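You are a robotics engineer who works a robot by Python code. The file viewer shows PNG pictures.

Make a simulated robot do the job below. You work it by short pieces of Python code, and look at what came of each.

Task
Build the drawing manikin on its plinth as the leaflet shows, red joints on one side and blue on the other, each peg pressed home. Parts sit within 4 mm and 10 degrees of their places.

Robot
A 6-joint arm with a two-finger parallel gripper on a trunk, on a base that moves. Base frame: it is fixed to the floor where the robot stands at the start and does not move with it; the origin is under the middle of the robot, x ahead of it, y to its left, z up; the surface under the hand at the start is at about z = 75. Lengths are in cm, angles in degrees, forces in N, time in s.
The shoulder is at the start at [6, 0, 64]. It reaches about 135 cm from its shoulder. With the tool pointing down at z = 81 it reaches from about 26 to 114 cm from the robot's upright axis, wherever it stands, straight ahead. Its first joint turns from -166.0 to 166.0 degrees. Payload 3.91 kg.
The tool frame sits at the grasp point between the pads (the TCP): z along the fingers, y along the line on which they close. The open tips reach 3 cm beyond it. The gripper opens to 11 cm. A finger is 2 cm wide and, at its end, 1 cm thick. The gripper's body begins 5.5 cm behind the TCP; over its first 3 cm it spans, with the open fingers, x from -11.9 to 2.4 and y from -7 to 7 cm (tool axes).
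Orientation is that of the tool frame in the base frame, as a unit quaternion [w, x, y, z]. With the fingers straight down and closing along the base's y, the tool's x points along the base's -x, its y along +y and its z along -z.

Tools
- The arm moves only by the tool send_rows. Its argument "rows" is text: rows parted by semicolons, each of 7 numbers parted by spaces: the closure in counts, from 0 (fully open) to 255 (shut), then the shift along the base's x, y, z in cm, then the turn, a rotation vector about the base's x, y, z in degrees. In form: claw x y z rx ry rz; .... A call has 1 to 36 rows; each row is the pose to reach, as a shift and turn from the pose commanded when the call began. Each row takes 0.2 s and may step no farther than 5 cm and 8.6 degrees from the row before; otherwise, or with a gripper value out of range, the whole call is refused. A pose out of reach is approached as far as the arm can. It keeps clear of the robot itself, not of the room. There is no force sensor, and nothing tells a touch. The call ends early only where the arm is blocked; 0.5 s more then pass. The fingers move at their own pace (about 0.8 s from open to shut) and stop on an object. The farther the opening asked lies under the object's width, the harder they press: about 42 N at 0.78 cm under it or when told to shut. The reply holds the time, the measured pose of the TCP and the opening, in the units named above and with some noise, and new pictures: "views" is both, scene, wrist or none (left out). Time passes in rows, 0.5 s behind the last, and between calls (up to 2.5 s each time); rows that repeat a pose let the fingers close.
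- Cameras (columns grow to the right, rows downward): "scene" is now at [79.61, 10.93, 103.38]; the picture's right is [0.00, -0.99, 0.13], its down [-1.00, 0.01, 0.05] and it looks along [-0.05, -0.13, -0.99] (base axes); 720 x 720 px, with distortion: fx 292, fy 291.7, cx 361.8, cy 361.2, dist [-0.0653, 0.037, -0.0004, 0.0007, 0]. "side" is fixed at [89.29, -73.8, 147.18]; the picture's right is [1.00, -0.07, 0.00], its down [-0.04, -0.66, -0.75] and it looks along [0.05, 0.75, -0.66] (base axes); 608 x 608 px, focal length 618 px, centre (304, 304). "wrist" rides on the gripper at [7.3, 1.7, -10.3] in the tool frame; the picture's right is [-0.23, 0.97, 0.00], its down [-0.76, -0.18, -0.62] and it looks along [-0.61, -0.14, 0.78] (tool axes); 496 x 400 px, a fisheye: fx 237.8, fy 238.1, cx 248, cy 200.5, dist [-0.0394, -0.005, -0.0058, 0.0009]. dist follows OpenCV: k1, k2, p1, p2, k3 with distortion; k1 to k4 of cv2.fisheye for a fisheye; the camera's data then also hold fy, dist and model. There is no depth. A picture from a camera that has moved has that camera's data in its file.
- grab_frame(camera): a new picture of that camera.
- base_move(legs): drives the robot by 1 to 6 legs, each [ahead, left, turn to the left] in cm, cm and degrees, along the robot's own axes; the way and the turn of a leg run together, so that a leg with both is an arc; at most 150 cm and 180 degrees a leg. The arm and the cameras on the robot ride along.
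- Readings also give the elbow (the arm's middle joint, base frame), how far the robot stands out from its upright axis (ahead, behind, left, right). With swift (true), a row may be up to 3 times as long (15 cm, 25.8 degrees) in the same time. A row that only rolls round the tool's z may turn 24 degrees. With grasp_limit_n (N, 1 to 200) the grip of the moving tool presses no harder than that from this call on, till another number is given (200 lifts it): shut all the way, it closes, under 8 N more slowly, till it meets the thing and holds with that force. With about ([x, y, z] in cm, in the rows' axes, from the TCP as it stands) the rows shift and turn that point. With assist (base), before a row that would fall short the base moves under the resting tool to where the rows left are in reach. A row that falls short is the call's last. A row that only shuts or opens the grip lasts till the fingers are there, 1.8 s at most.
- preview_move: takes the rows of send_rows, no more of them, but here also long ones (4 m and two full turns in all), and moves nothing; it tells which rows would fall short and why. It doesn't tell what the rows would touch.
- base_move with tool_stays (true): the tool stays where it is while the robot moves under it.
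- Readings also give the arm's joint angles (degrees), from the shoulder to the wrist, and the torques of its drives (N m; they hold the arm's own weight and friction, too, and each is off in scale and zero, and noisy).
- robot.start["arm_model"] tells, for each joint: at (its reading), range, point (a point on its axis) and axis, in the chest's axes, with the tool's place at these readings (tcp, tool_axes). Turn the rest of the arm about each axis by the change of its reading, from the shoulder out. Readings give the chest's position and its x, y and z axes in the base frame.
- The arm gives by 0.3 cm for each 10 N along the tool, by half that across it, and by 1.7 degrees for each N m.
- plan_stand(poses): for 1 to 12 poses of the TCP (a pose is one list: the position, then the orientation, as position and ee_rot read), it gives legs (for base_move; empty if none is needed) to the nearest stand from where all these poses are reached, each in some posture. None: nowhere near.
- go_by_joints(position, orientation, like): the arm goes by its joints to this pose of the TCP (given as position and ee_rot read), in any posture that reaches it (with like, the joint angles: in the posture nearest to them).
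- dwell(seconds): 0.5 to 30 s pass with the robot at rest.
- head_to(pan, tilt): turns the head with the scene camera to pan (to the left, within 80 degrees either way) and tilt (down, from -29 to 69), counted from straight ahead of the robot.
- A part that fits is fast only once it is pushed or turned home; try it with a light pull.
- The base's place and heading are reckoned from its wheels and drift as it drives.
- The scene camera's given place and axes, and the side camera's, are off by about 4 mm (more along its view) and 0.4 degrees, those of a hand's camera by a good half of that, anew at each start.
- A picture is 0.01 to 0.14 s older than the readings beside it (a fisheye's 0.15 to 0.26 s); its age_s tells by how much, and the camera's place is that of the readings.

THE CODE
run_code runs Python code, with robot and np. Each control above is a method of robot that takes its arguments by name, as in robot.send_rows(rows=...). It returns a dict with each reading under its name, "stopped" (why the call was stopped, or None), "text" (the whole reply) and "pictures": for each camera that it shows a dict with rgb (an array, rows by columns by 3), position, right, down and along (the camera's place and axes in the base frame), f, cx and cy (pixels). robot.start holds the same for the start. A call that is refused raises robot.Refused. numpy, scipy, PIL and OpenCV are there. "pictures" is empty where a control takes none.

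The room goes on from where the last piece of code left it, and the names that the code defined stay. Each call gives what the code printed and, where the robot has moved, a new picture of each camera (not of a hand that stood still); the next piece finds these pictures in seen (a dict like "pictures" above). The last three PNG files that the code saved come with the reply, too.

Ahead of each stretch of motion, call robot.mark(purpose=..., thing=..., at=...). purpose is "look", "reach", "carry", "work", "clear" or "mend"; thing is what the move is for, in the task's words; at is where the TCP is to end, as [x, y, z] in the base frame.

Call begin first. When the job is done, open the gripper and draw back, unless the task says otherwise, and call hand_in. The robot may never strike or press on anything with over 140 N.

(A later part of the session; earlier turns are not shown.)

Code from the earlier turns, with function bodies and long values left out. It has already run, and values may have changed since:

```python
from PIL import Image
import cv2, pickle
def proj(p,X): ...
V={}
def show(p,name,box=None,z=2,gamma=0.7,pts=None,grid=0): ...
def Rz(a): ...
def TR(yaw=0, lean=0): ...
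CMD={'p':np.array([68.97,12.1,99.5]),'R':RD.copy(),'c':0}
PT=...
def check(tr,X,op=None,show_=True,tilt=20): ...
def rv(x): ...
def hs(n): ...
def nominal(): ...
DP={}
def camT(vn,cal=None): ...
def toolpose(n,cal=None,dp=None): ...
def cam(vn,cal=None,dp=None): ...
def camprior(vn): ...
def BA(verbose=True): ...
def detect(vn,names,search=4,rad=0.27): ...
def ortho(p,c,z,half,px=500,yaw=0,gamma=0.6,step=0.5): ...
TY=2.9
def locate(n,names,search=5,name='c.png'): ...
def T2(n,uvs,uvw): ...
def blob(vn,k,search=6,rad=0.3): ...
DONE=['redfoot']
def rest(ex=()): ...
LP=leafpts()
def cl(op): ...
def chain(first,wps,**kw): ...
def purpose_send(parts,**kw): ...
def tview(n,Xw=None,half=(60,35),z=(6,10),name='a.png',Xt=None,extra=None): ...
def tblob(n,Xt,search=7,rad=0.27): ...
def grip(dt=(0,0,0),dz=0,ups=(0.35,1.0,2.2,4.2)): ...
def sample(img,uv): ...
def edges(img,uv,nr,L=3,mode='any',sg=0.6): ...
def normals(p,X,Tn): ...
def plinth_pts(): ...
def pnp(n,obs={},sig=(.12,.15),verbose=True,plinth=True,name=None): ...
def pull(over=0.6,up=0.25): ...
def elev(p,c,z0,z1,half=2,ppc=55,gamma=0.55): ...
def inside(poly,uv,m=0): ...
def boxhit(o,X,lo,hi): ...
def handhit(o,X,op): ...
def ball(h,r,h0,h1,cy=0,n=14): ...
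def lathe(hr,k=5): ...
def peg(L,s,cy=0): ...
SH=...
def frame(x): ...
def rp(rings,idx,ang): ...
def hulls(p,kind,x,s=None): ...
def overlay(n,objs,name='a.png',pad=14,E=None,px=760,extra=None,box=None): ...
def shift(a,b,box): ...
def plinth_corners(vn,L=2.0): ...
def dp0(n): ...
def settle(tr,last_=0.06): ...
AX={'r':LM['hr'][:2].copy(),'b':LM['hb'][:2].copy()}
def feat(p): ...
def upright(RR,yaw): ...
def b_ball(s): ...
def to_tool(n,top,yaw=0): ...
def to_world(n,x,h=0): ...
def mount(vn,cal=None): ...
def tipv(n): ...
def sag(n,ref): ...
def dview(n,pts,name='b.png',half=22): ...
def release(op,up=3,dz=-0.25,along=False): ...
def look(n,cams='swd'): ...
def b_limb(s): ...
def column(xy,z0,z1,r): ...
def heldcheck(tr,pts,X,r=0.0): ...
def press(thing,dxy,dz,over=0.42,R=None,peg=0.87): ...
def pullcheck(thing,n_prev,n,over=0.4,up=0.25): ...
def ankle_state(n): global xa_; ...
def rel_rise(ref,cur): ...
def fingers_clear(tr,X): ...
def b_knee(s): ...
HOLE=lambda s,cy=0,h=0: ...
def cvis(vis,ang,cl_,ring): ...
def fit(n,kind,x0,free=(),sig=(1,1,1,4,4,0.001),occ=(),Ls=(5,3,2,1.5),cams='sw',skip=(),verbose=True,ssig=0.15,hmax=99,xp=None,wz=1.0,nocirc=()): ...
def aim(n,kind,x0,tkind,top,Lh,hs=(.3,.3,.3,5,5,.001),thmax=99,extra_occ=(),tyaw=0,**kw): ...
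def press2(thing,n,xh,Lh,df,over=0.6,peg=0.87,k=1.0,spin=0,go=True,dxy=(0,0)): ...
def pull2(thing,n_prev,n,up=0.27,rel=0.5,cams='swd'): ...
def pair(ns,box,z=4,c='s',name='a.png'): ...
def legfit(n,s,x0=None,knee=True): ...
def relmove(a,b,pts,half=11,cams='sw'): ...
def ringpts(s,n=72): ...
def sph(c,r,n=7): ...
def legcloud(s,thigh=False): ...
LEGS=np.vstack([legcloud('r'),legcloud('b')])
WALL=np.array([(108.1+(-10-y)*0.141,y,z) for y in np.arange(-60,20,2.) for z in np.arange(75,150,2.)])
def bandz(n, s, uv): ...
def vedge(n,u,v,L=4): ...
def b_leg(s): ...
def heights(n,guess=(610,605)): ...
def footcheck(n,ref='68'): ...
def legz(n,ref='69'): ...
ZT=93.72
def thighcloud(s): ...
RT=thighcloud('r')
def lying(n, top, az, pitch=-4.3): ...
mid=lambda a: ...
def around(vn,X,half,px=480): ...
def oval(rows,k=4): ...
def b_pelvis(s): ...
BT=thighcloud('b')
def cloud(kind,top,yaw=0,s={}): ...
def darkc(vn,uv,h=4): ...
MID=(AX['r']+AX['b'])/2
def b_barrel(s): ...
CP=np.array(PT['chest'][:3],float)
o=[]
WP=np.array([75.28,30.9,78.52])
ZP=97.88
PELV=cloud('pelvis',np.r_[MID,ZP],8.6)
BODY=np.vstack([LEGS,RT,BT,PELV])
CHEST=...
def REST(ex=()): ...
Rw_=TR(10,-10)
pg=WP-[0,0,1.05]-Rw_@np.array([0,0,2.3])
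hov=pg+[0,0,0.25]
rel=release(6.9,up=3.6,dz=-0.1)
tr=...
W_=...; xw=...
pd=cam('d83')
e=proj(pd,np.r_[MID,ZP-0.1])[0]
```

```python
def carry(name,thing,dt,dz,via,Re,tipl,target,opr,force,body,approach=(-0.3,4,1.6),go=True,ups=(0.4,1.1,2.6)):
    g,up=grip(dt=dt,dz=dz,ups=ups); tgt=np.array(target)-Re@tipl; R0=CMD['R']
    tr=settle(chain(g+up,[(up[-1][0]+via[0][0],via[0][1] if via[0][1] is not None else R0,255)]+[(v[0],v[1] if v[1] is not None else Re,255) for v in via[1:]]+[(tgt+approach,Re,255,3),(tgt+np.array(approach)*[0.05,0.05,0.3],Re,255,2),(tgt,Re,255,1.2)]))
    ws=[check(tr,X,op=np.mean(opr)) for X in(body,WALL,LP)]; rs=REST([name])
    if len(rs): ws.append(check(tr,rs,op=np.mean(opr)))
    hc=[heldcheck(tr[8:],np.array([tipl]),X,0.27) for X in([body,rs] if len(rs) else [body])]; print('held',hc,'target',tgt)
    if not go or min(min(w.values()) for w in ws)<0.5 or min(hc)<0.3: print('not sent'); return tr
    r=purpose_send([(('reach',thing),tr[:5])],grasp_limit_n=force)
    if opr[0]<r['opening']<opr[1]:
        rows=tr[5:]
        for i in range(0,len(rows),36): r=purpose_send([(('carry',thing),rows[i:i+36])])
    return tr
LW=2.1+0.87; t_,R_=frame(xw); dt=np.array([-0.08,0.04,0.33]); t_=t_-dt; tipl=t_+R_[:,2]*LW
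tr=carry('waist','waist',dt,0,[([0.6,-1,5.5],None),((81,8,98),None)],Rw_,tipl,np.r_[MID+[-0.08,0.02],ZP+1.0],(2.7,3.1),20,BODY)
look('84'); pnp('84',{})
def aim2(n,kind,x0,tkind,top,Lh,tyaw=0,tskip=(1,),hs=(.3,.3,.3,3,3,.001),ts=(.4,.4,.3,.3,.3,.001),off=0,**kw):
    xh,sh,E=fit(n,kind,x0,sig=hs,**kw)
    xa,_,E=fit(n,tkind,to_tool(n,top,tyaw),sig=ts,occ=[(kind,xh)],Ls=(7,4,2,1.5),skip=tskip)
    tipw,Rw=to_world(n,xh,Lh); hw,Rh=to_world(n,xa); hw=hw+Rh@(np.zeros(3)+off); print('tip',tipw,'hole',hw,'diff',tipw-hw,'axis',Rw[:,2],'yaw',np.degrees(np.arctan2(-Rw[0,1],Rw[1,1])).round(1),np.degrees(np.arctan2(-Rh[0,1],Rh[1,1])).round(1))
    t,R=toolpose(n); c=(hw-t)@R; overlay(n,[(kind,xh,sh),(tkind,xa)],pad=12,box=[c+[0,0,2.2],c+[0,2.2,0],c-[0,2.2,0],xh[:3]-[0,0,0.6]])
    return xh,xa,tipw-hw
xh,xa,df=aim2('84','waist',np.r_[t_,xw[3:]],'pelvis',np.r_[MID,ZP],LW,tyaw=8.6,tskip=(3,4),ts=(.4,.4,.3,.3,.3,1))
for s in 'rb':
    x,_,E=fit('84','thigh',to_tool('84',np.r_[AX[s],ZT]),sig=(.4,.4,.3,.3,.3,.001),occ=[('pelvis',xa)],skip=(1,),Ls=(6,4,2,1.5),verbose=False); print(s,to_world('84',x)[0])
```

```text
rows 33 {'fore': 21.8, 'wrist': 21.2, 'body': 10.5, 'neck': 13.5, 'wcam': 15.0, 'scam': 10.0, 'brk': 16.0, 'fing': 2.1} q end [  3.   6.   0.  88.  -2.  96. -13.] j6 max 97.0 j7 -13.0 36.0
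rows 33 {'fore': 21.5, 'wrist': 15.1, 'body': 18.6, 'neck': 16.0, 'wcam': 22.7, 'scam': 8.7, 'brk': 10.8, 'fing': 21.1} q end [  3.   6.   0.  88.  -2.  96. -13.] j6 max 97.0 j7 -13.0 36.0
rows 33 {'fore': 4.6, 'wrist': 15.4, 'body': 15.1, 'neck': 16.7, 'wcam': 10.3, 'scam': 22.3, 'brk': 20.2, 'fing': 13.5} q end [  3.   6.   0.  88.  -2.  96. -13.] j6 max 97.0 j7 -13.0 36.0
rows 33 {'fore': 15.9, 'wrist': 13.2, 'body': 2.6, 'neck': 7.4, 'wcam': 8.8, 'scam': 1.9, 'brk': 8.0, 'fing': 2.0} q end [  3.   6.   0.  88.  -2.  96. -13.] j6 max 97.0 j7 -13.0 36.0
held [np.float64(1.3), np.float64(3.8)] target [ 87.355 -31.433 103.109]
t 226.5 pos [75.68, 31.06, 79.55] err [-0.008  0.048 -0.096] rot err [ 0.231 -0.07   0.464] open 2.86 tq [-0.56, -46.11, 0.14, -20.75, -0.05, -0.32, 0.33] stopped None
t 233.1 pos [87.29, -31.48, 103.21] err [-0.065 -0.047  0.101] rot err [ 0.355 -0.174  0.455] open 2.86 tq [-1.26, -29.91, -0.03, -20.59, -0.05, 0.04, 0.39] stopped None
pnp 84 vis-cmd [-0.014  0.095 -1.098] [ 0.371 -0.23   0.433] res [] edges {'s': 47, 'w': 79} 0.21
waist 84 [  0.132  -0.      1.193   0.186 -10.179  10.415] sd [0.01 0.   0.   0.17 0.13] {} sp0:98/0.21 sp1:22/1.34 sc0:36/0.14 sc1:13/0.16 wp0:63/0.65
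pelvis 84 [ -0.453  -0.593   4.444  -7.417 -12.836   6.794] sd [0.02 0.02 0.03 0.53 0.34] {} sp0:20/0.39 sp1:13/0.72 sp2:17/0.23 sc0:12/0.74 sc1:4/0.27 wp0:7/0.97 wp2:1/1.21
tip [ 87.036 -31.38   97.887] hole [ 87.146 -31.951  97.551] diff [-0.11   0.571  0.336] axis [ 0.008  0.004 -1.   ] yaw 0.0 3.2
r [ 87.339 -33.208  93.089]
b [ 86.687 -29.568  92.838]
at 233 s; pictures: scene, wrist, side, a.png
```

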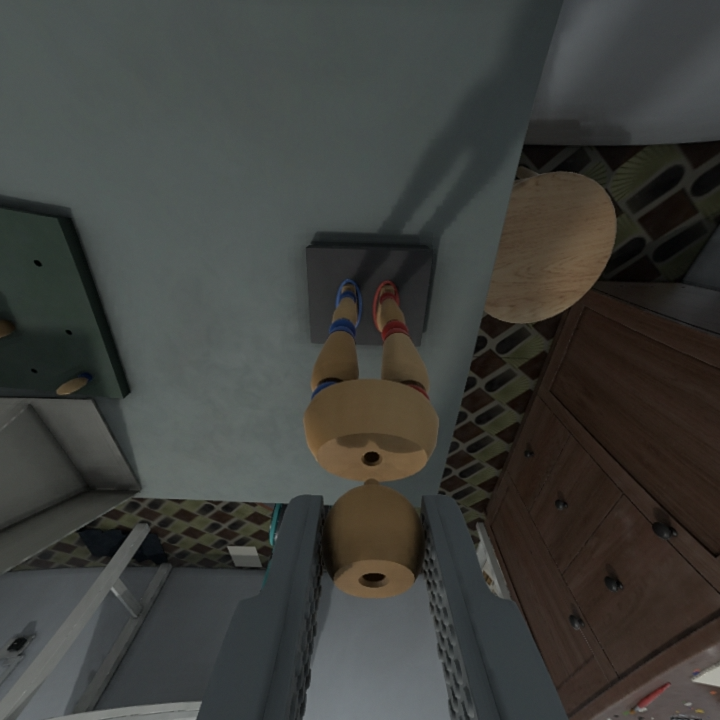

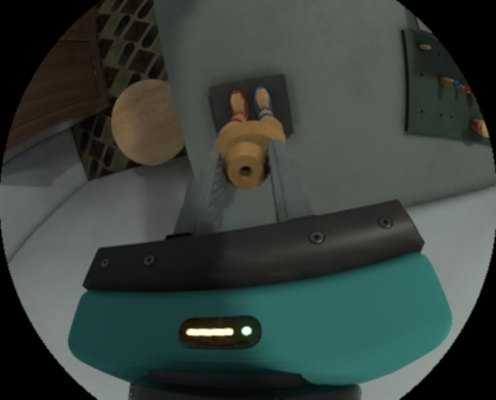

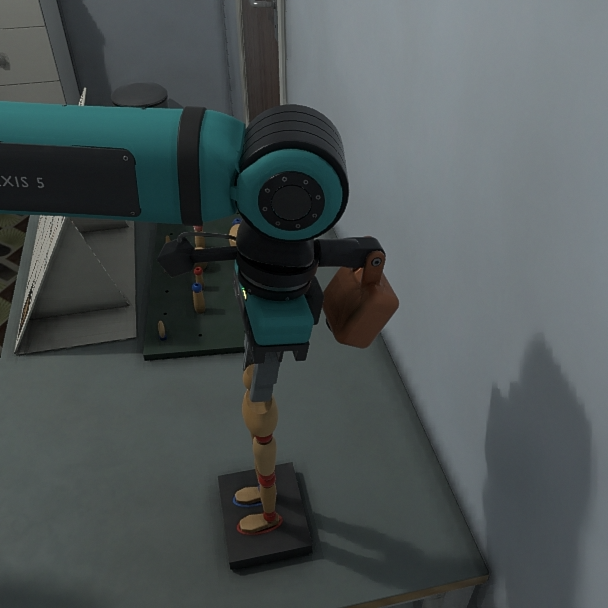

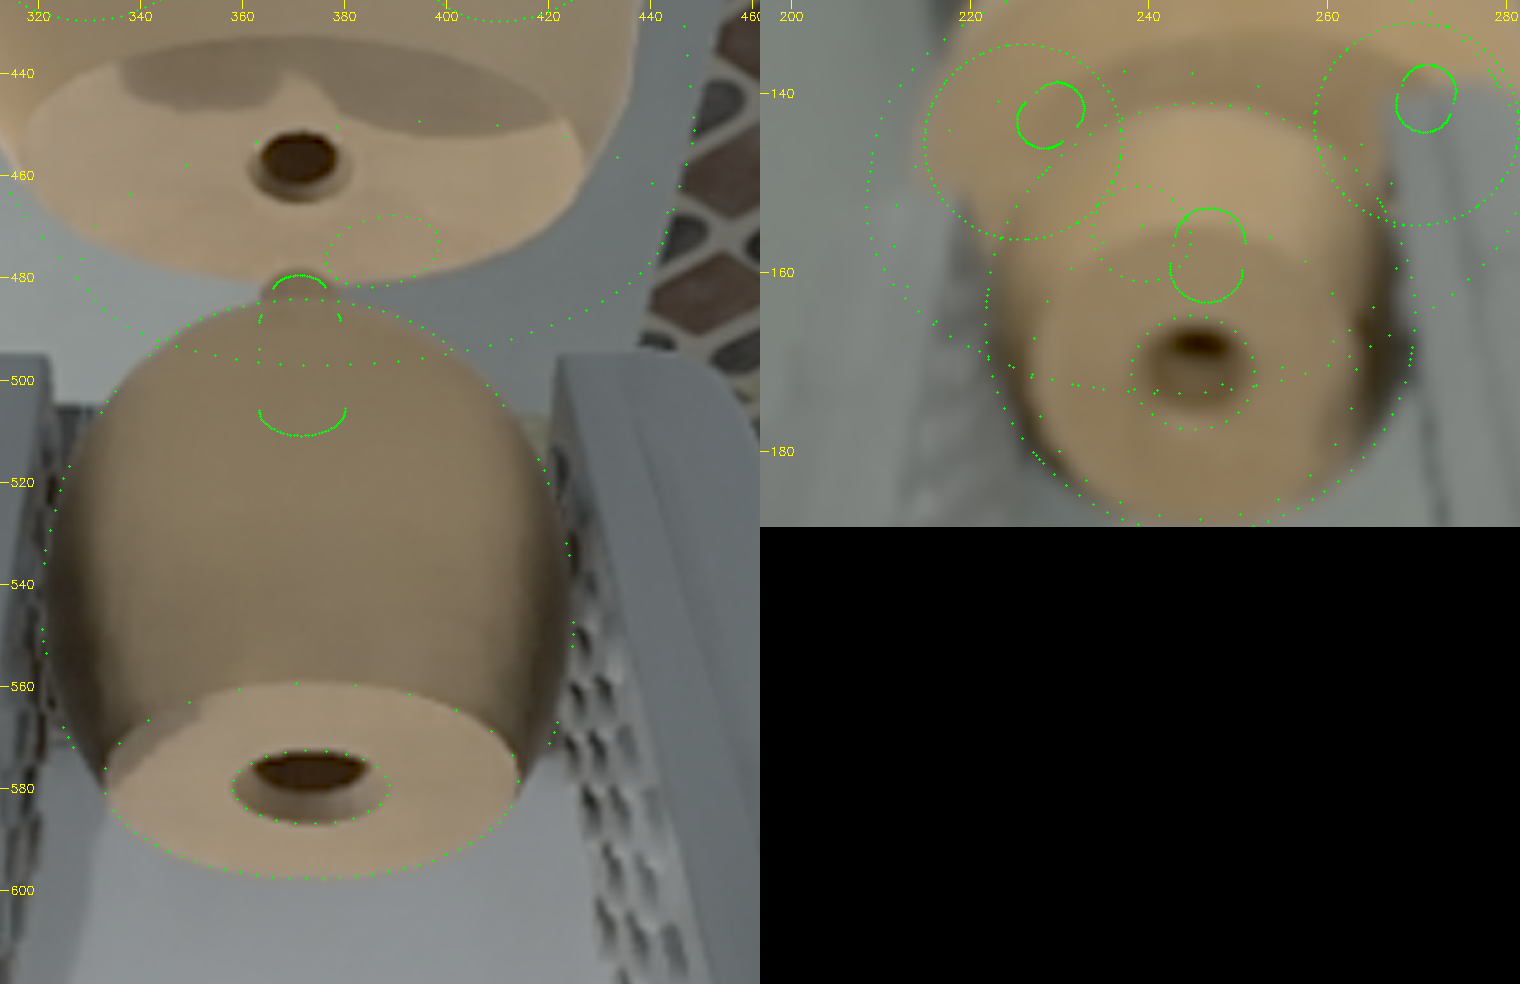

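```python
DP['84']=dp0('84')
xh,xa,df=aim2('84','waist',xh,'pelvis',np.r_[MID,ZP],LW,tyaw=8.6,tskip=(3,4),ts=(.4,.4,.3,.3,.3,1))
for s in 'rb':
    x,_,E=fit('84','thigh',to_tool('84',np.r_[AX[s],ZT]),sig=(.4,.4,.3,.3,.3,.001),occ=[('pelvis',xa)],skip=(1,),Ls=(6,4,2,1.5),verbose=False); print(s,to_world('84',x)[0])
```

```text
waist 84 [  0.132  -0.      1.193   0.185 -10.18   10.415] sd [0.01 0.   0.   0.17 0.13] {} sp0:98/0.21 sp1:22/1.34 sc0:36/0.14 sc1:13/0.16 wp0:63/0.65
pelvis 84 [ -0.554  -0.043   5.211   0.266 -10.164   2.349] sd [0.01 0.01 0.01 0.16 0.16] {} sp0:73/0.17 sp1:19/0.11 sp2:18/0.29 sc0:30/0.23 sc1:12/0.09 wp0:16/0.81
tip [ 87.004 -31.501  99.04 ] hole [ 86.984 -31.535  97.934] diff [0.021 0.034 1.107] axis [ 0.007  0.002 -1.   ] yaw 0.0 8.1
r [ 87.285 -33.387  93.803]
b [ 86.577 -29.693  93.848]
at 233 s; pictures: a.png
```

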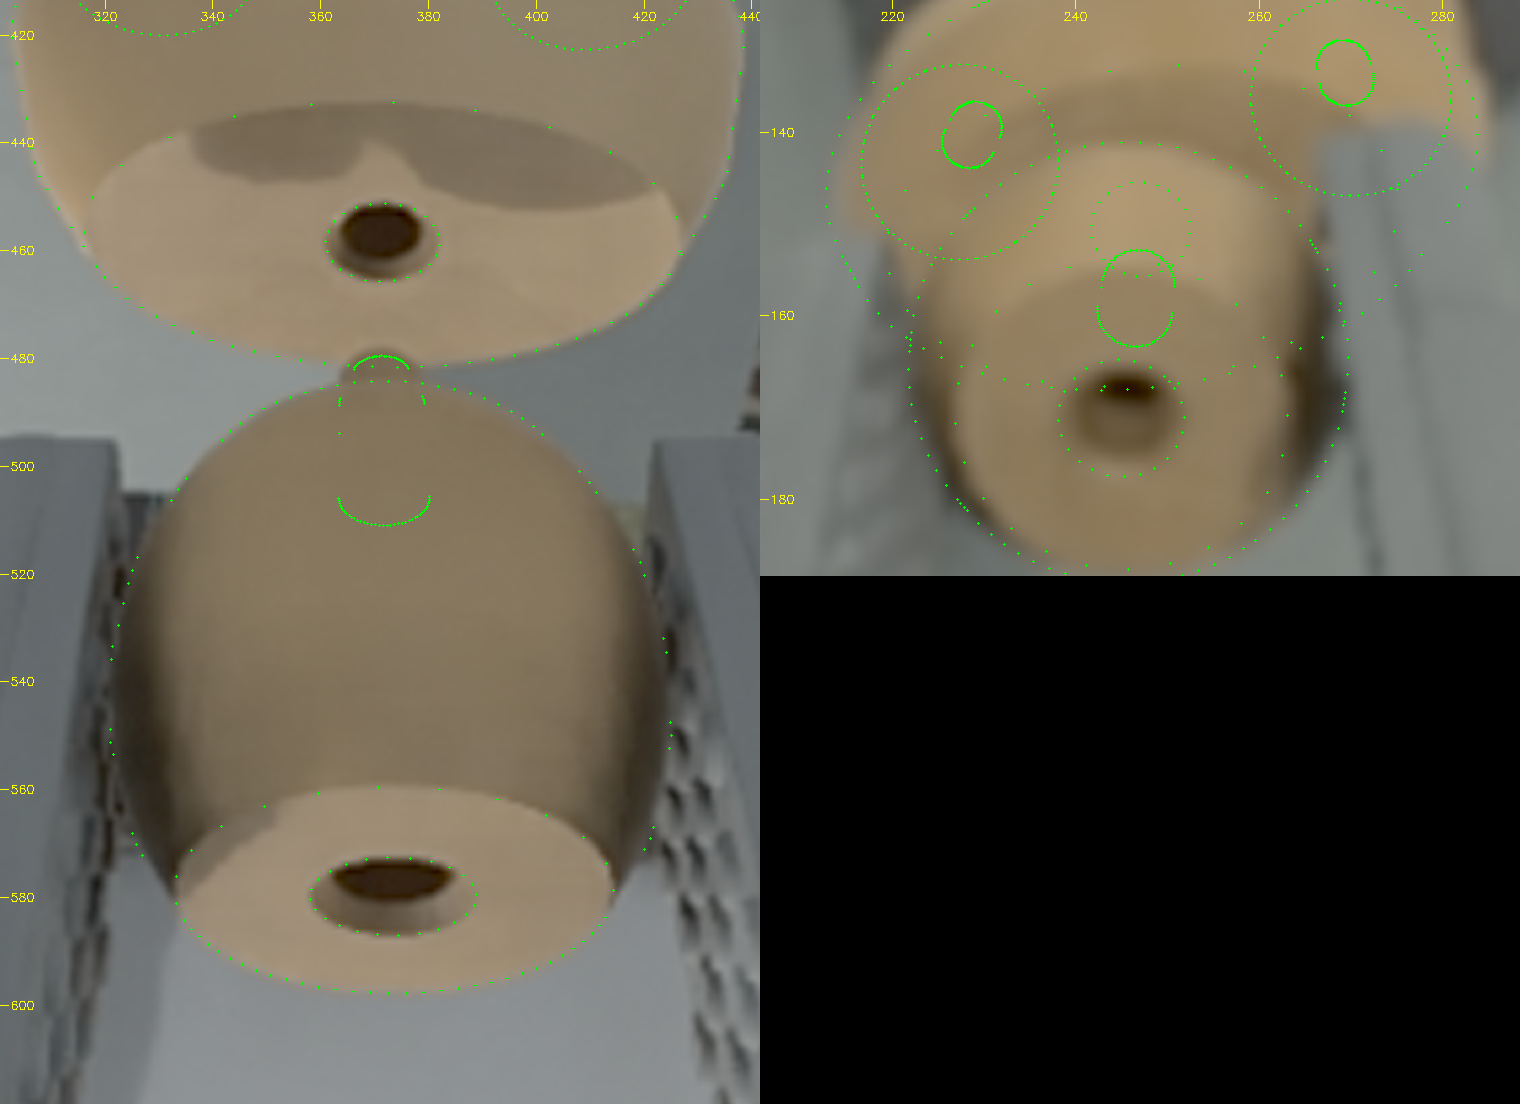

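```python
DONE.append('waist')
r=press2('waist','84',xh,LW,np.array([0.02,0.03,1.06]),over=0.68,k=0.5); look('85')
x85,xa5,df5=aim2('85','waist',xh,'pelvis',np.r_[MID,ZP],2.1,tyaw=8.6,tskip=(3,4),ts=(.4,.4,.3,.3,.3,1),skip=(1,))
if abs(df5[2])<0.15 and r['position'][2]-CMD['p'][2]>0.38:
    r=pull2('waist','85','86',up=0.19); print([shift(V['s85'],V['s86'],b)[0] for b in[(300,410,440,470),(325,560,420,605)]]); legz('86','85')
```

```text
t 234.7 pos [87.29, -31.48, 101.12] err [-0.059 -0.02   0.521] rot err [ 0.299 -0.494  0.465] open 2.86 tq [-0.36, -20.45, -0.14, -14.15, 0.11, -0.42, 0.31] stopped None
waist 85 [  0.135   0.001   1.191   0.105 -10.072  10.415] sd [0.01 0.   0.01 0.17 0.13] {} sp0:98/0.23 sc0:36/0.14 sc1:14/0.12 wp0:76/0.86
pelvis 85 [-0.248 -0.003  3.273  0.186 -9.787  2.261] sd [0.01 0.01 0.01 0.13 0.14] {} sp0:53/0.32 sp1:21/0.18 sp2:20/0.39 sc1:12/0.06 wp0:25/0.32
tip [ 86.914 -31.549  97.865] hole [ 86.926 -31.547  97.848] diff [-0.013 -0.002  0.017] axis [ 0.007  0.002 -1.   ] yaw -0.0 8.2
t 235.5 pos [87.39, -31.51, 101.17] err [ 0.07 -0.04 -0.14] rot err [ 0.289 -0.38   0.464] open 2.86 tq [-0.78, -32.26, 0.16, -23.12, 0.01, 0.28, 0.33] stopped None
rise by readings 0.05 by cameras 0.1 torque change [ -0.4 -11.8   0.3  -9.   -0.1   0.7   0. ]
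[array([-0.07,  0.  ], dtype=float32), array([ 0.02, -0.01], dtype=float32)]
side shifts vs 85 ('btoe', array([-0.  , -0.02], dtype=float32)) ('rtoe', array([-0.01, -0.03], dtype=float32))
at 235 s; pictures: scene, wrist, side, a.png
```

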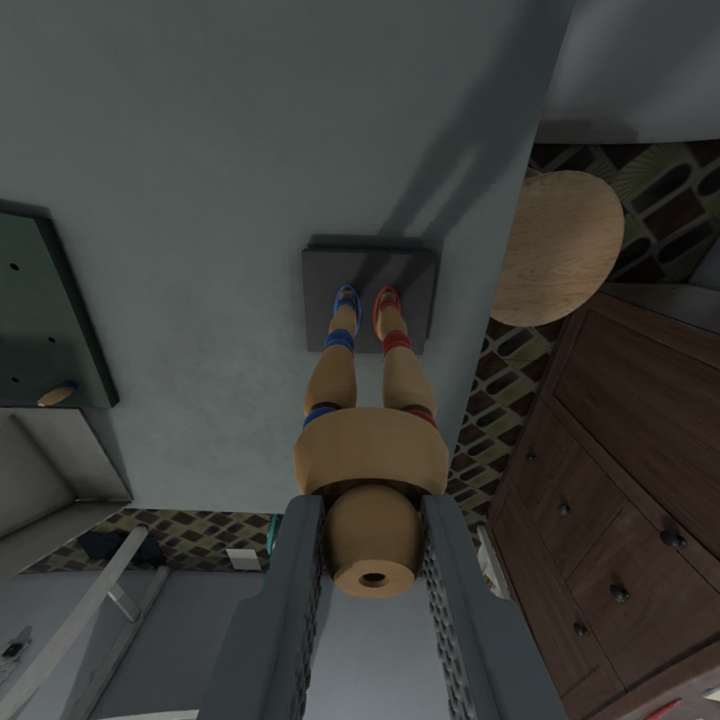

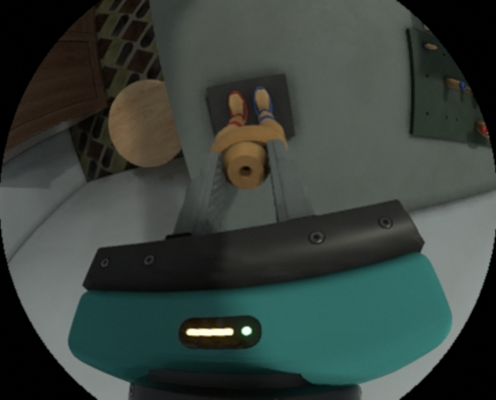

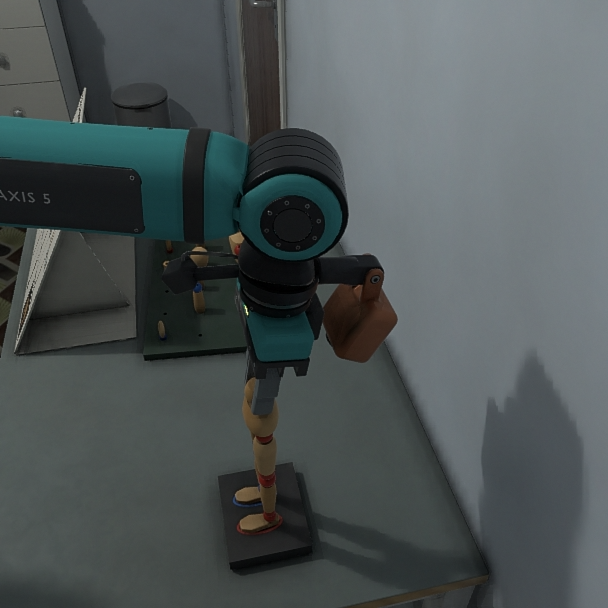

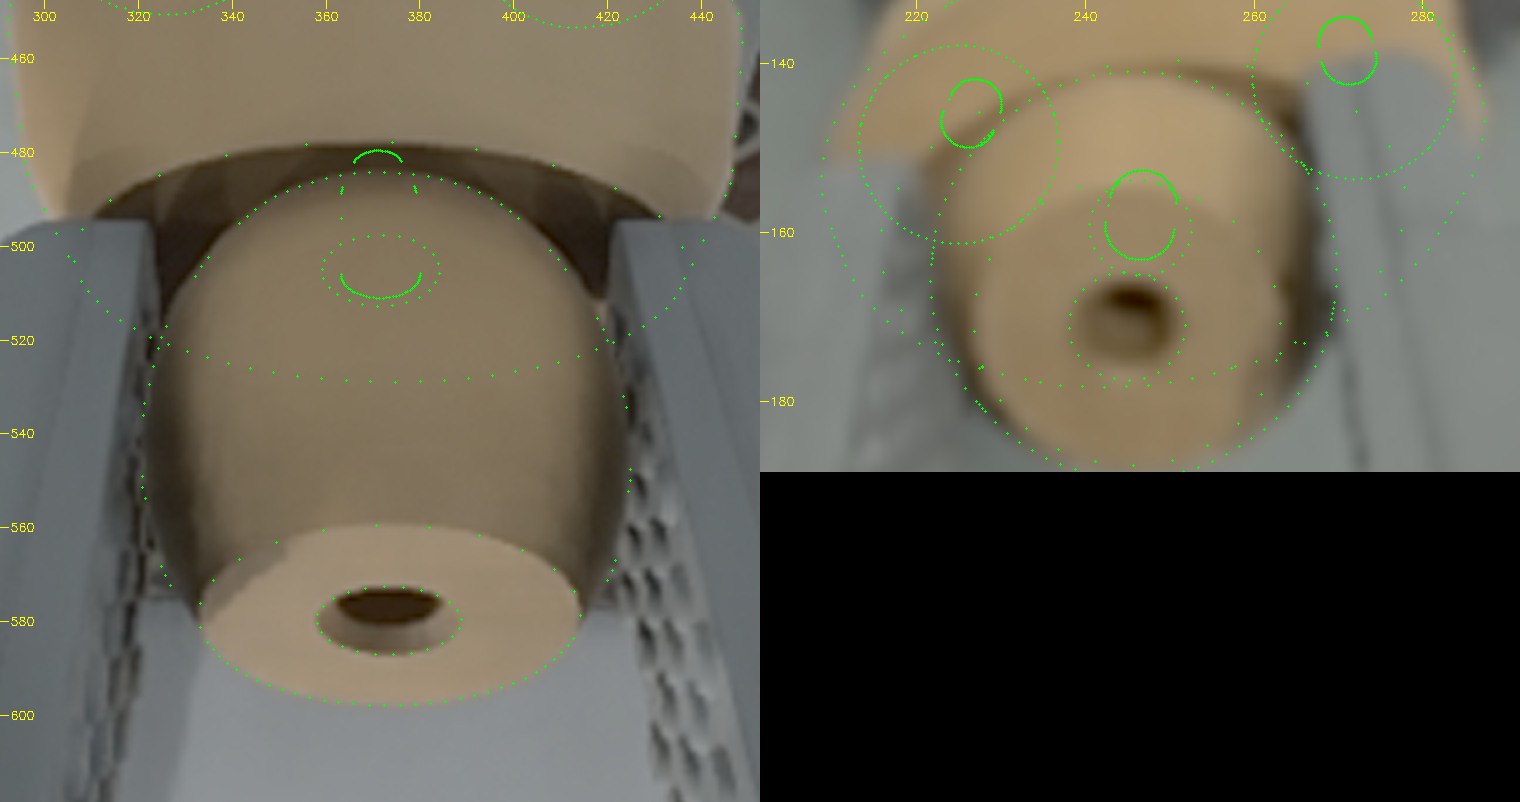

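```python
def b_chest(s):
    e=s['e']; body=oval([(0,s['b0']*e,s['b0']),(s['h1'],s['b1']*e,s['b1']),(s['h2'],s['b2']*e,s['b2']),(s['h3'],s['b3']*e,s['b3']),(s['L'],s['b4']*e,s['b4'])])
    return [body]+[ball(s['hc'],s['rb'],s['hs'],s['hc']+s['rb']*0.98,cy=y*s['ys'],n=20) for y in(-1,1)]+[peg(s['L'],s)],[((0,0,0,s['ch'],s['ch']),'all','s'),((0,0,0,s['b0']*e,s['b0']),'near','sw')]+[((0,y*s['ys'],s['hs'],s['ch'],s['ch']),'all','sw') for y in(-1,1)]
SH['chest']=(b_chest,dict(e=0.62,b0=2.75,h1=0.8,b1=3.3,h2=2.0,b2=3.3,h3=4.0,b3=2.7,L=5.93,b4=2.1,hc=1.15,rb=1.0,hs=0.28,ys=4.3,pl=0.87))
FC=('e','b0','h1','b1','h2','b2','b3','b4','hc','rb','ys')
for it in range(2):
    for n in('79','27'):
        xc,C_,E=fit(n,'chest',to_tool(n,CP,TY),free=FC,sig=(.15,.15,.1,.3,.3,1),skip=(3,),Ls=(8,5,3,2,1.5) if it==0 else (3,2,1.5),ssig=0.15,cams='w'); SH['chest'][1].update(C_); w,Rw=to_world(n,xc); print(w,np.degrees(np.arctan2(-Rw[0,1],Rw[1,1])))
o=[]
for vn in('w79','w27','s74'):
    p=cam(vn); x=to_tool(vn[1:],CP,TY); pts=np.vstack([h[0] for h in hulls(camT(vn),'chest',x)]); lo=pts.min(0)-8; hi=pts.max(0)+8; s_=max(hi-lo); o.append(cv2.resize(show(V[vn],None,(*lo,*(lo+s_)),500/s_,0.55,pts=pts),(500,500)))
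Image.fromarray(np.hstack(o)).save('a.png')
```

```text
chest 79 [  0.553  12.599  -0.842  -2.966 -15.024  -0.97 ] sd [0.13 0.22 0.2  0.69 0.25] {'e': 0.552, 'b0': 3.073, 'h1': 0.735, 'b1': 3.4, 'h2': 1.028, 'b2': 3.479, 'b3': 2.792, 'b4': 2.033, 'hc': 0.783, 'rb': 1.053, 'ys': 4.227} wp0:73/0.14 wp1:57/0.17 wp2:61/0.29 wc1:14/0.10 wc2:20/1.03 wc3:10/0.77
[83.368 21.93  81.626] 3.693670379895918
chest 27 [ 8.207 -4.964  0.617  0.188  0.664 59.714] sd [0.03 0.14 0.23 0.28 0.32] {'e': 0.535, 'b0': 3.208, 'h1': 0.735, 'b1': 3.4, 'h2': 1.079, 'b2': 3.592, 'b3': 2.832, 'b4': 2.008, 'hc': 0.763, 'rb': 1.055, 'ys': 4.377} wp0:76/0.12 wp1:72/0.23 wp2:73/0.10 wc1:14/0.13 wc2:16/0.52 wc3:34/0.77
[83.419 21.777 81.559] 2.5572729037600705
chest 79 [  0.809  12.511  -1.51   -0.062 -14.043   0.299] sd [0.05 0.09 0.08 0.3  0.5 ] {'e': 0.508, 'b0': 3.027, 'h1': 0.735, 'b1': 3.4, 'h2': 1.315, 'b2': 3.66, 'b3': 2.983, 'b4': 2.086, 'hc': 1.226, 'rb': 1.014, 'ys': 4.36} wp0:59/0.25 wp1:56/0.18 wp2:55/0.14 wc2:25/0.63 wc3:25/0.51
[83.299 21.838 82.337] 2.800348919777431
chest 27 [ 8.321 -5.538  1.14   0.221  0.373 59.555] sd [0.02 0.11 0.19 0.26 0.31] {'e': 0.53, 'b0': 3.099, 'h1': 0.381, 'b1': 3.5, 'h2': 1.576, 'b2': 3.905, 'b3': 3.298, 'b4': 2.674, 'hc': 1.233, 'rb': 1.143, 'ys': 4.767} wp0:78/0.09 wp1:74/0.20 wp2:72/0.08 wc2:28/0.24 wc3:36/0.09
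[83.872 21.412 81.033] 2.7145694853962454
at 235 s; pictures: a.png
```

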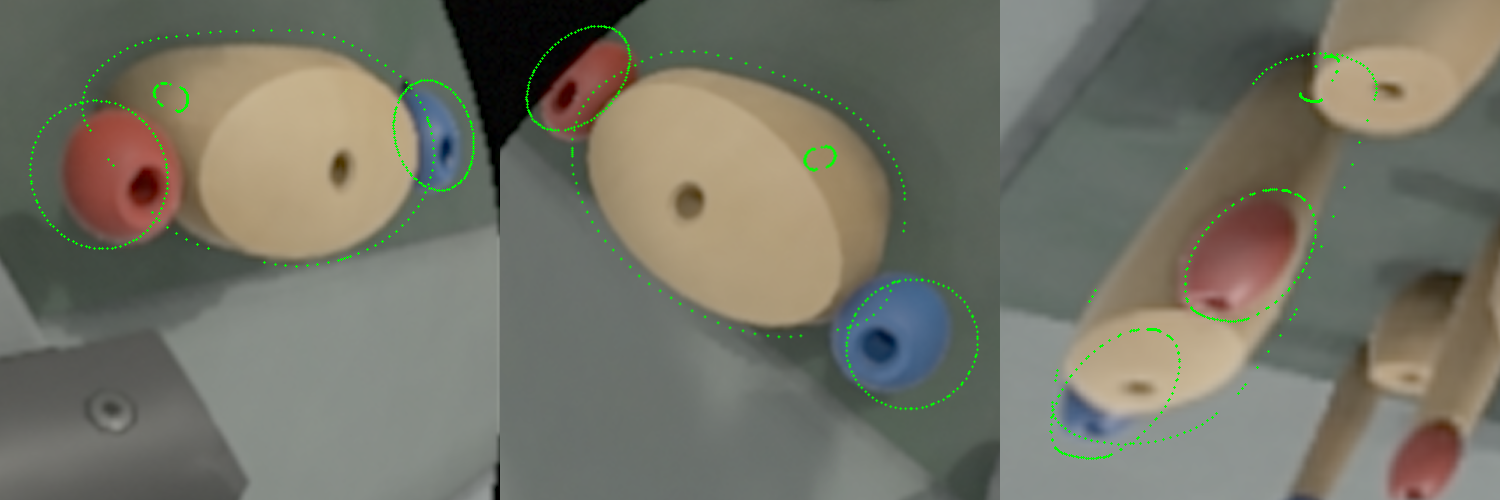

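```python
SH['chest']=(b_chest,dict(e=0.53,b0=2.9,h1=0.6,b1=3.3,h2=1.5,b2=3.5,h3=4.0,b3=2.85,L=5.93,b4=2.15,hc=1.15,rb=1.02,hs=0.28,ys=4.3,pl=0.87))
CP=np.array([83.25,21.8,82.36])
for it in range(2):
    for n in('79','27'):
        xc,C_,E=fit(n,'chest',to_tool(n,CP,TY),free=('e','b0','b1','b2','b3','b4','hc','rb'),sig=(.1,.1,.002,.01,.01,.5),skip=(3,),Ls=(6,4,2,1.5) if it==0 else (3,2,1.5),ssig=0.1,cams='w'); SH['chest'][1].update(C_); w,Rw=to_world(n,xc); print(w,np.degrees(np.arctan2(-Rw[0,1],Rw[1,1])))
o=[]
for vn in('w79','w27','s74'):
    p=cam(vn); x=to_tool(vn[1:],CP,TY); pts=np.vstack([h[0] for h in hulls(camT(vn),'chest',x)]); lo=pts.min(0)-8; hi=pts.max(0)+8; s_=max(hi-lo); o.append(cv2.resize(show(V[vn],None,(*lo,*(lo+s_)),500/s_,0.55,pts=pts),(500,500)))
Image.fromarray(np.hstack(o)).save('a.png')
ZW=ZP+2.1; BODY=np.vstack([LEGS,RT,BT,PELV,sph(np.r_[MID,ZP+1.05],1.49)])
Rc=TR(TY+90,-12); pg=CP-[0,0,1.5]-Rc@np.array([0,0,1.7])
rel=release(3.9,up=2.6,dz=-0.14)
tr=settle(chain(rel,[(rel[-1][0]+[-0.3,4,0.8],TR(18,-10),cl(4.2),3.5),((84,5,97),TR(70,-12),cl(5)),(pg+[0.1,-2.5,7],Rc,cl(5.2),4),(pg+[0,0,3.2],Rc,cl(5.2),2.5),(pg,Rc,cl(5.2),1.6)]))
for X in(BODY,WALL,LP,REST(['chest'])): check(tr,X)
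CC=cloud('chest',CP,TY); check(tr,CC); print(fingers_clear(tr,BODY)[:7]); print(fingers_clear(tr,CC)[-9:])
```

```text
chest 79 [  0.831  12.451  -1.519   0.003 -15.001   0.425] sd [0.01 0.01 0.   0.01 0.01] {'e': 0.537, 'b0': 2.421, 'b1': 3.205, 'b2': 3.502, 'b3': 2.901, 'b4': 2.09, 'hc': 1.21, 'rb': 1.023} wp0:76/0.20 wp1:55/0.16 wp2:64/0.16 wc2:25/0.63 wc3:27/0.80
[83.283 21.776 82.352] 2.6829654893648227
chest 27 [ 8.21  -4.809 -0.183  0.253  0.108 59.419] sd [0.01 0.01 0.   0.01 0.01] {'e': 0.538, 'b0': 2.421, 'b1': 3.187, 'b2': 3.5, 'b3': 2.896, 'b4': 2.202, 'hc': 1.269, 'rb': 1.027} wp0:73/0.10 wp1:72/0.25 wp2:74/0.10 wc2:23/0.49 wc3:33/1.11
[83.283 21.844 82.36 ] 2.8501551650722345
chest 79 [  0.829  12.455  -1.519   0.003 -15.001   0.431] sd [0.01 0.01 0.   0.01 0.01] {'e': 0.536, 'b0': 2.408, 'b1': 3.204, 'b2': 3.505, 'b3': 2.905, 'b4': 2.096, 'hc': 1.217, 'rb': 1.024} wp0:71/0.23 wp1:55/0.16 wp2:65/0.17 wc2:25/0.65 wc3:26/0.78
[83.285 21.781 82.351] 2.6773287098510496
chest 27 [ 8.211 -4.809 -0.183  0.253  0.108 59.419] sd [0.01 0.01 0.   0.01 0.01] {'e': 0.538, 'b0': 2.408, 'b1': 3.188, 'b2': 3.497, 'b3': 2.898, 'b4': 2.196, 'hc': 1.267, 'rb': 1.027} wp0:74/0.11 wp1:75/0.24 wp2:73/0.10 wc2:23/0.49 wc3:33/1.11
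[83.282 21.844 82.36 ] 2.850365986578298
rows 24 {'fore': 17.8, 'wrist': 17.1, 'body': 6.4, 'neck': 9.3, 'wcam': 10.8, 'scam': 7.2, 'brk': 11.9, 'fing': 0.2} q end [-43.  22.   0.  89.  -9.  77. -47.] j6 max 97.0 j7 -49.0 -13.0
rows 24 {'fore': 20.9, 'wrist': 14.3, 'body': 13.1, 'neck': 15.9, 'wcam': 20.6, 'scam': 8.4, 'brk': 10.9, 'fing': 16.6} q end [-43.  22.   0.  89.  -9.  77. -47.] j6 max 97.0 j7 -49.0 -13.0
rows 24 {'fore': 7.0, 'wrist': 18.4, 'body': 15.4, 'neck': 20.2, 'wcam': 17.4, 'scam': 20.7, 'brk': 22.2, 'fing': 18.5} q end [-43.  22.   0.  89.  -9.  77. -47.] j6 max 97.0 j7 -49.0 -13.0
rows 24 {'fore': 18.6, 'wrist': 16.4, 'body': 5.2, 'neck': 10.1, 'wcam': 10.9, 'scam': 5.6, 'brk': 11.8, 'fing': 2.5} q end [-43.  22.   0.  89.  -9.  77. -47.] j6 max 97.0 j7 -49.0 -13.0
rows 24 {'fore': 18.5, 'wrist': 16.0, 'body': 5.2, 'neck': 8.3, 'wcam': 10.0, 'scam': 4.1, 'brk': 10.6, 'fing': 0.7} q end [-43.  22.   0.  89.  -9.  77. -47.] j6 max 97.0 j7 -49.0 -13.0
[0.2  0.2  0.47 1.16 0.97 1.86 4.42]
[10.46  7.7   5.41  3.34  1.67  0.86  0.72  0.72  0.72]
at 235 s; pictures: a.png
```

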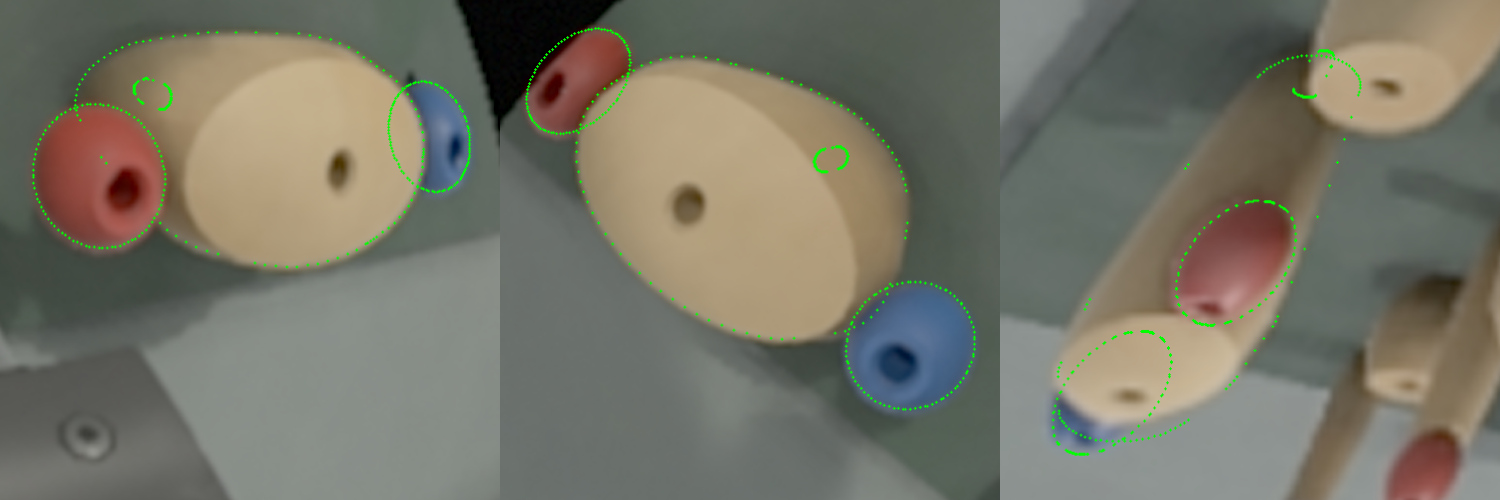

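```python
SH['chest'][1].update(b0=3.02,b1=3.28)
r=purpose_send([(('clear','waist'),tr[:4]),(('reach','chest'),tr[4:])]); look('87'); legz('87','83')
xc,C_,E=fit('87','chest',to_tool('87',CP,TY),free=('e','b0','b1','b2','b3','b4','hc','rb','hs'),sig=(.3,.3,.2,.5,.5,1.5),skip=(3,),Ls=(7,4,2,1.5),ssig=0.08); w,Rw=to_world('87',xc); print(w,np.degrees(np.arctan2(-Rw[0,1],Rw[1,1])),frame(xc)[0]+1.5*frame(xc)[1][:,2]); overlay('87',[('chest',xc,C_)])
pd=cam('d87'); e=proj(pd,np.r_[MID,ZW-0.1])[0]; print(darkc('d87',e)-e)
```

```text
t 236.8 pos [87.43, -31.33, 103.91] err [0.11 0.14 0.14] rot err [ 0.289 -0.38   0.464] open 3.86 tq [-1.37, -29.39, -0.1, -20.83, -0.12, 0.18, 0.39] stopped None
t 241.9 pos [83.12, 22.17, 82.47] err [-0.112  0.017 -0.053] rot err [0.144 0.317 0.08 ] open 5.17 tq [-0.98, -45.15, -0.06, -20.34, -0.21, 0.15, 0.35] stopped None
side shifts vs 83 ('btoe', array([-0.01,  0.01], dtype=float32)) ('rtoe', array([-0.  , -0.01], dtype=float32))
chest 87 [  0.334  -0.09    0.217   0.071 -12.41   90.079] sd [0.   0.   0.   0.12 0.03] {'e': 0.53, 'b0': 2.778, 'b1': 3.2, 'b2': 3.513, 'b3': 2.918, 'b4': 2.002, 'hc': 1.224, 'rb': 1.032, 'hs': 0.267} sp0:93/0.29 sp1:29/0.20 sp2:41/0.08 sc0:36/0.11 sc1:1/0.06 sc2:23/0.22 sc3:15/0.36 wp0:72/0.23 wp1:64/0.14 wp2:6/0.15 wc1:2/1.11 wc2:36/1.16
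[83.2   21.835 82.358] 2.795797165534472 [ 0.012 -0.091  1.682]
[-0.476 -0.84 ]
at 242 s; pictures: scene, wrist, side, a.png
```

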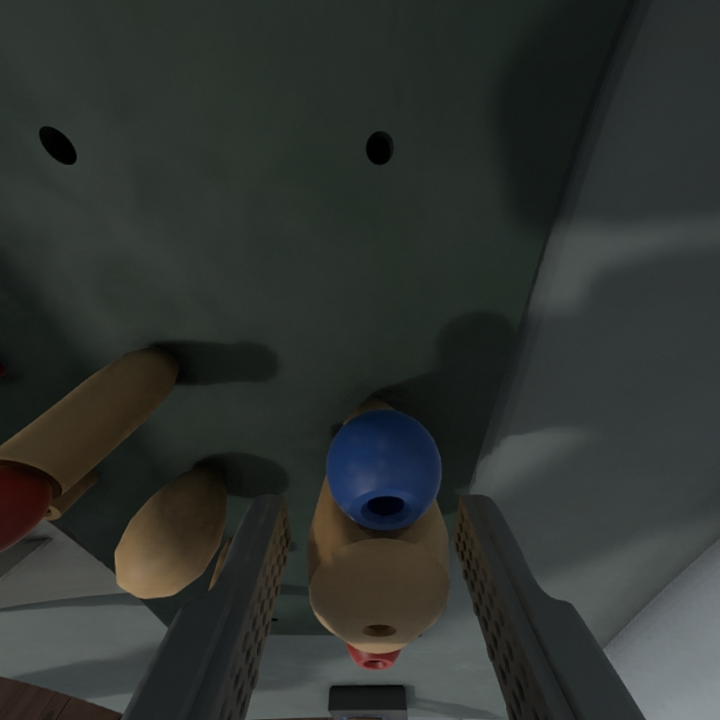

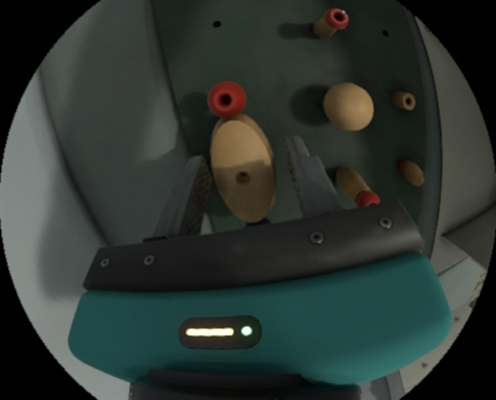

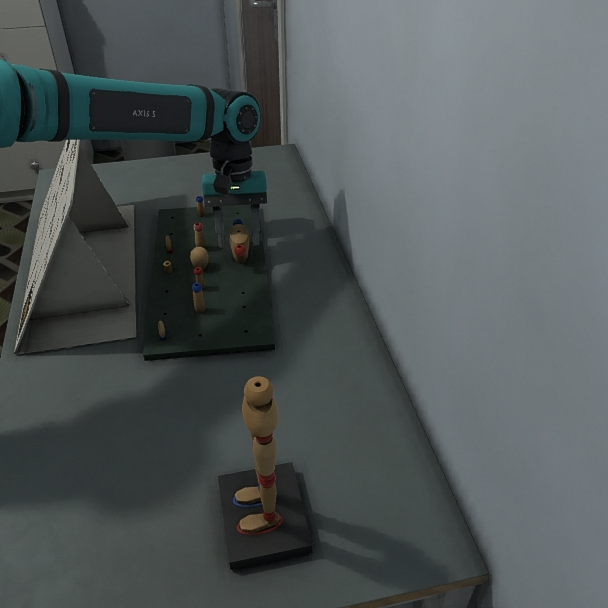

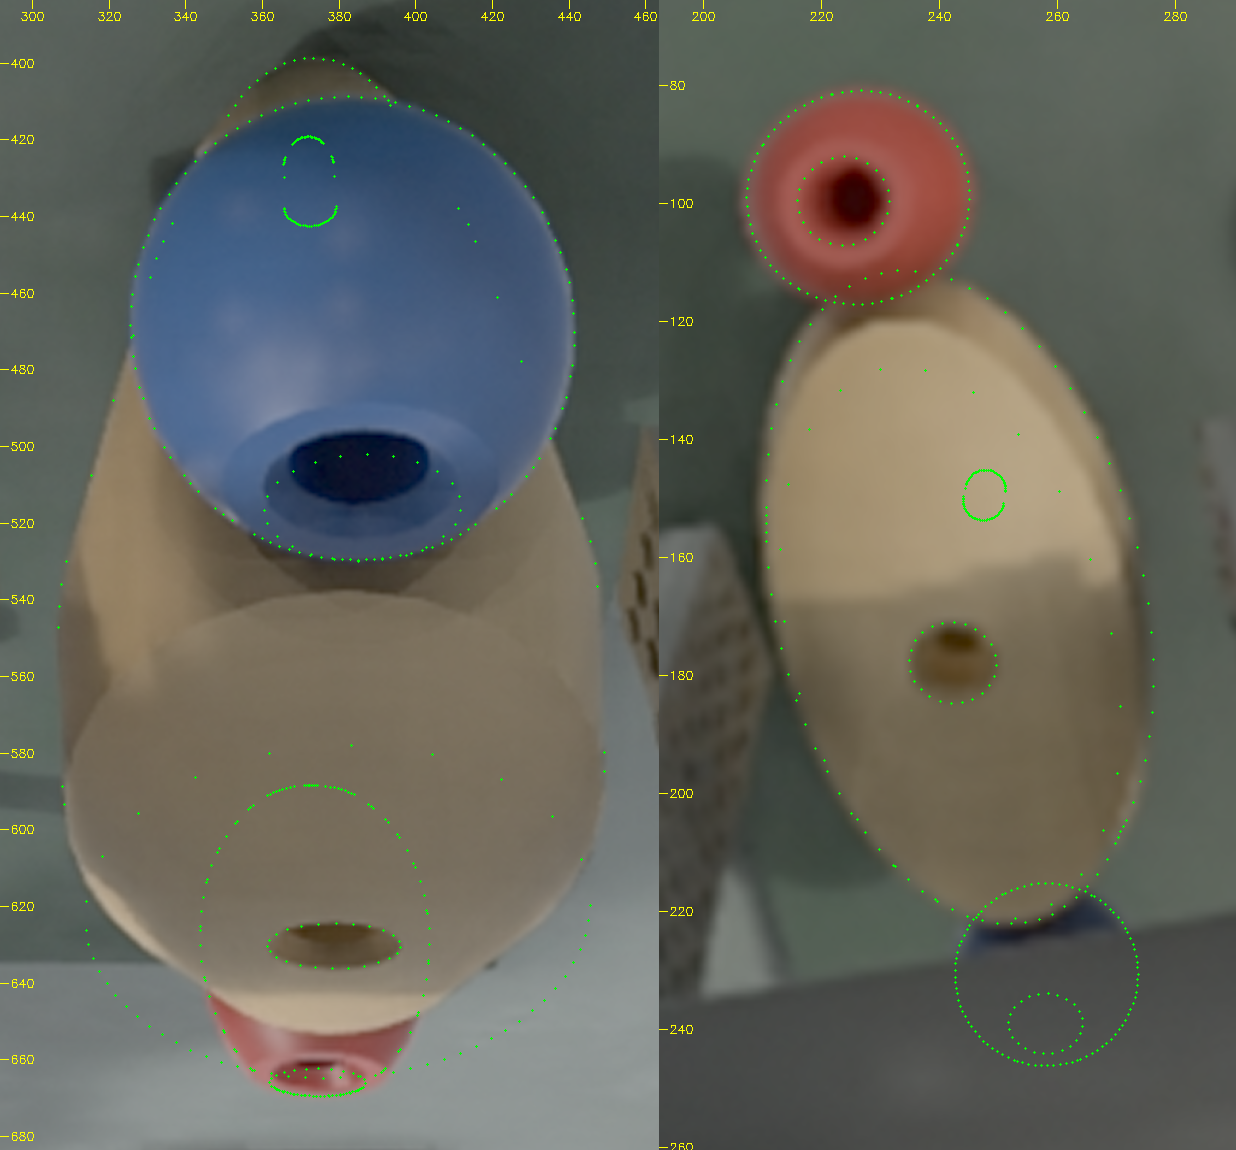

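```python
def b_chest(s):
    e=s['e']; body=oval([(0,0.6,0.6),(s['h1'],s['b1']*e,s['b1']),(s['h2'],s['b2']*e,s['b2']),(s['h3'],s['b3']*e,s['b3']),(s['L'],s['b4']*e,s['b4'])])
    return [body]+[ball(s['hc'],s['rb'],s['hs'],s['hc']+s['rb']*0.98,cy=y*s['ys'],n=20) for y in(-1,1)]+[peg(s['L'],s)],[((0,0,0,s['ch'],s['ch']),'all','s'),((0,0,s['h1'],s['b1']*e,s['b1']),'near','sw')]+[((0,y*s['ys'],s['hs'],s['ch'],s['ch']),'all','s') for y in(-1,1)]
SH['chest']=(b_chest,dict(e=0.53,h1=0.38,b1=3.2,h2=1.5,b2=3.51,h3=4.0,b3=2.92,L=5.93,b4=2.05,hc=1.224,rb=1.03,hs=0.38,ys=4.3,pl=0.87))
xc,C_,E=fit('87','chest',xc,free=('e','h1','b1','h2','b2','b3','b4','hc','rb','hs','ys'),sig=(.3,.3,.2,.3,.3,1.5),skip=(3,),Ls=(5,3,2,1.5),ssig=0.08); w,Rw=to_world('87',xc); print(w,np.degrees(np.arctan2(-Rw[0,1],Rw[1,1])),Rw[:,2],frame(xc)[0]+1.5*frame(xc)[1][:,2]); overlay('87',[('chest',xc,C_)])
```

```text
chest 87 [  0.331  -0.086   0.215   0.222 -12.     90.126] sd [0.   0.   0.   0.08 0.05] {'e': 0.529, 'h1': 0.49, 'b1': 3.146, 'h2': 1.407, 'b2': 3.52, 'b3': 2.973, 'b4': 2.033, 'hc': 1.21, 'rb': 1.034, 'hs': 0.341, 'ys': 4.29} sp0:109/0.11 sp1:45/0.20 sp2:40/0.07 sc0:36/0.08 sc1:8/0.24 sc2:18/0.25 sc3:35/0.09 wp0:64/0.26 wp1:61/0.16 wp2:6/0.41 wc1:13/0.27
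[83.195 21.839 82.359] 2.766081611348803 [-0.001  0.003 -1.   ] [ 0.019 -0.091  1.683]
at 242 s; pictures: a.png
```

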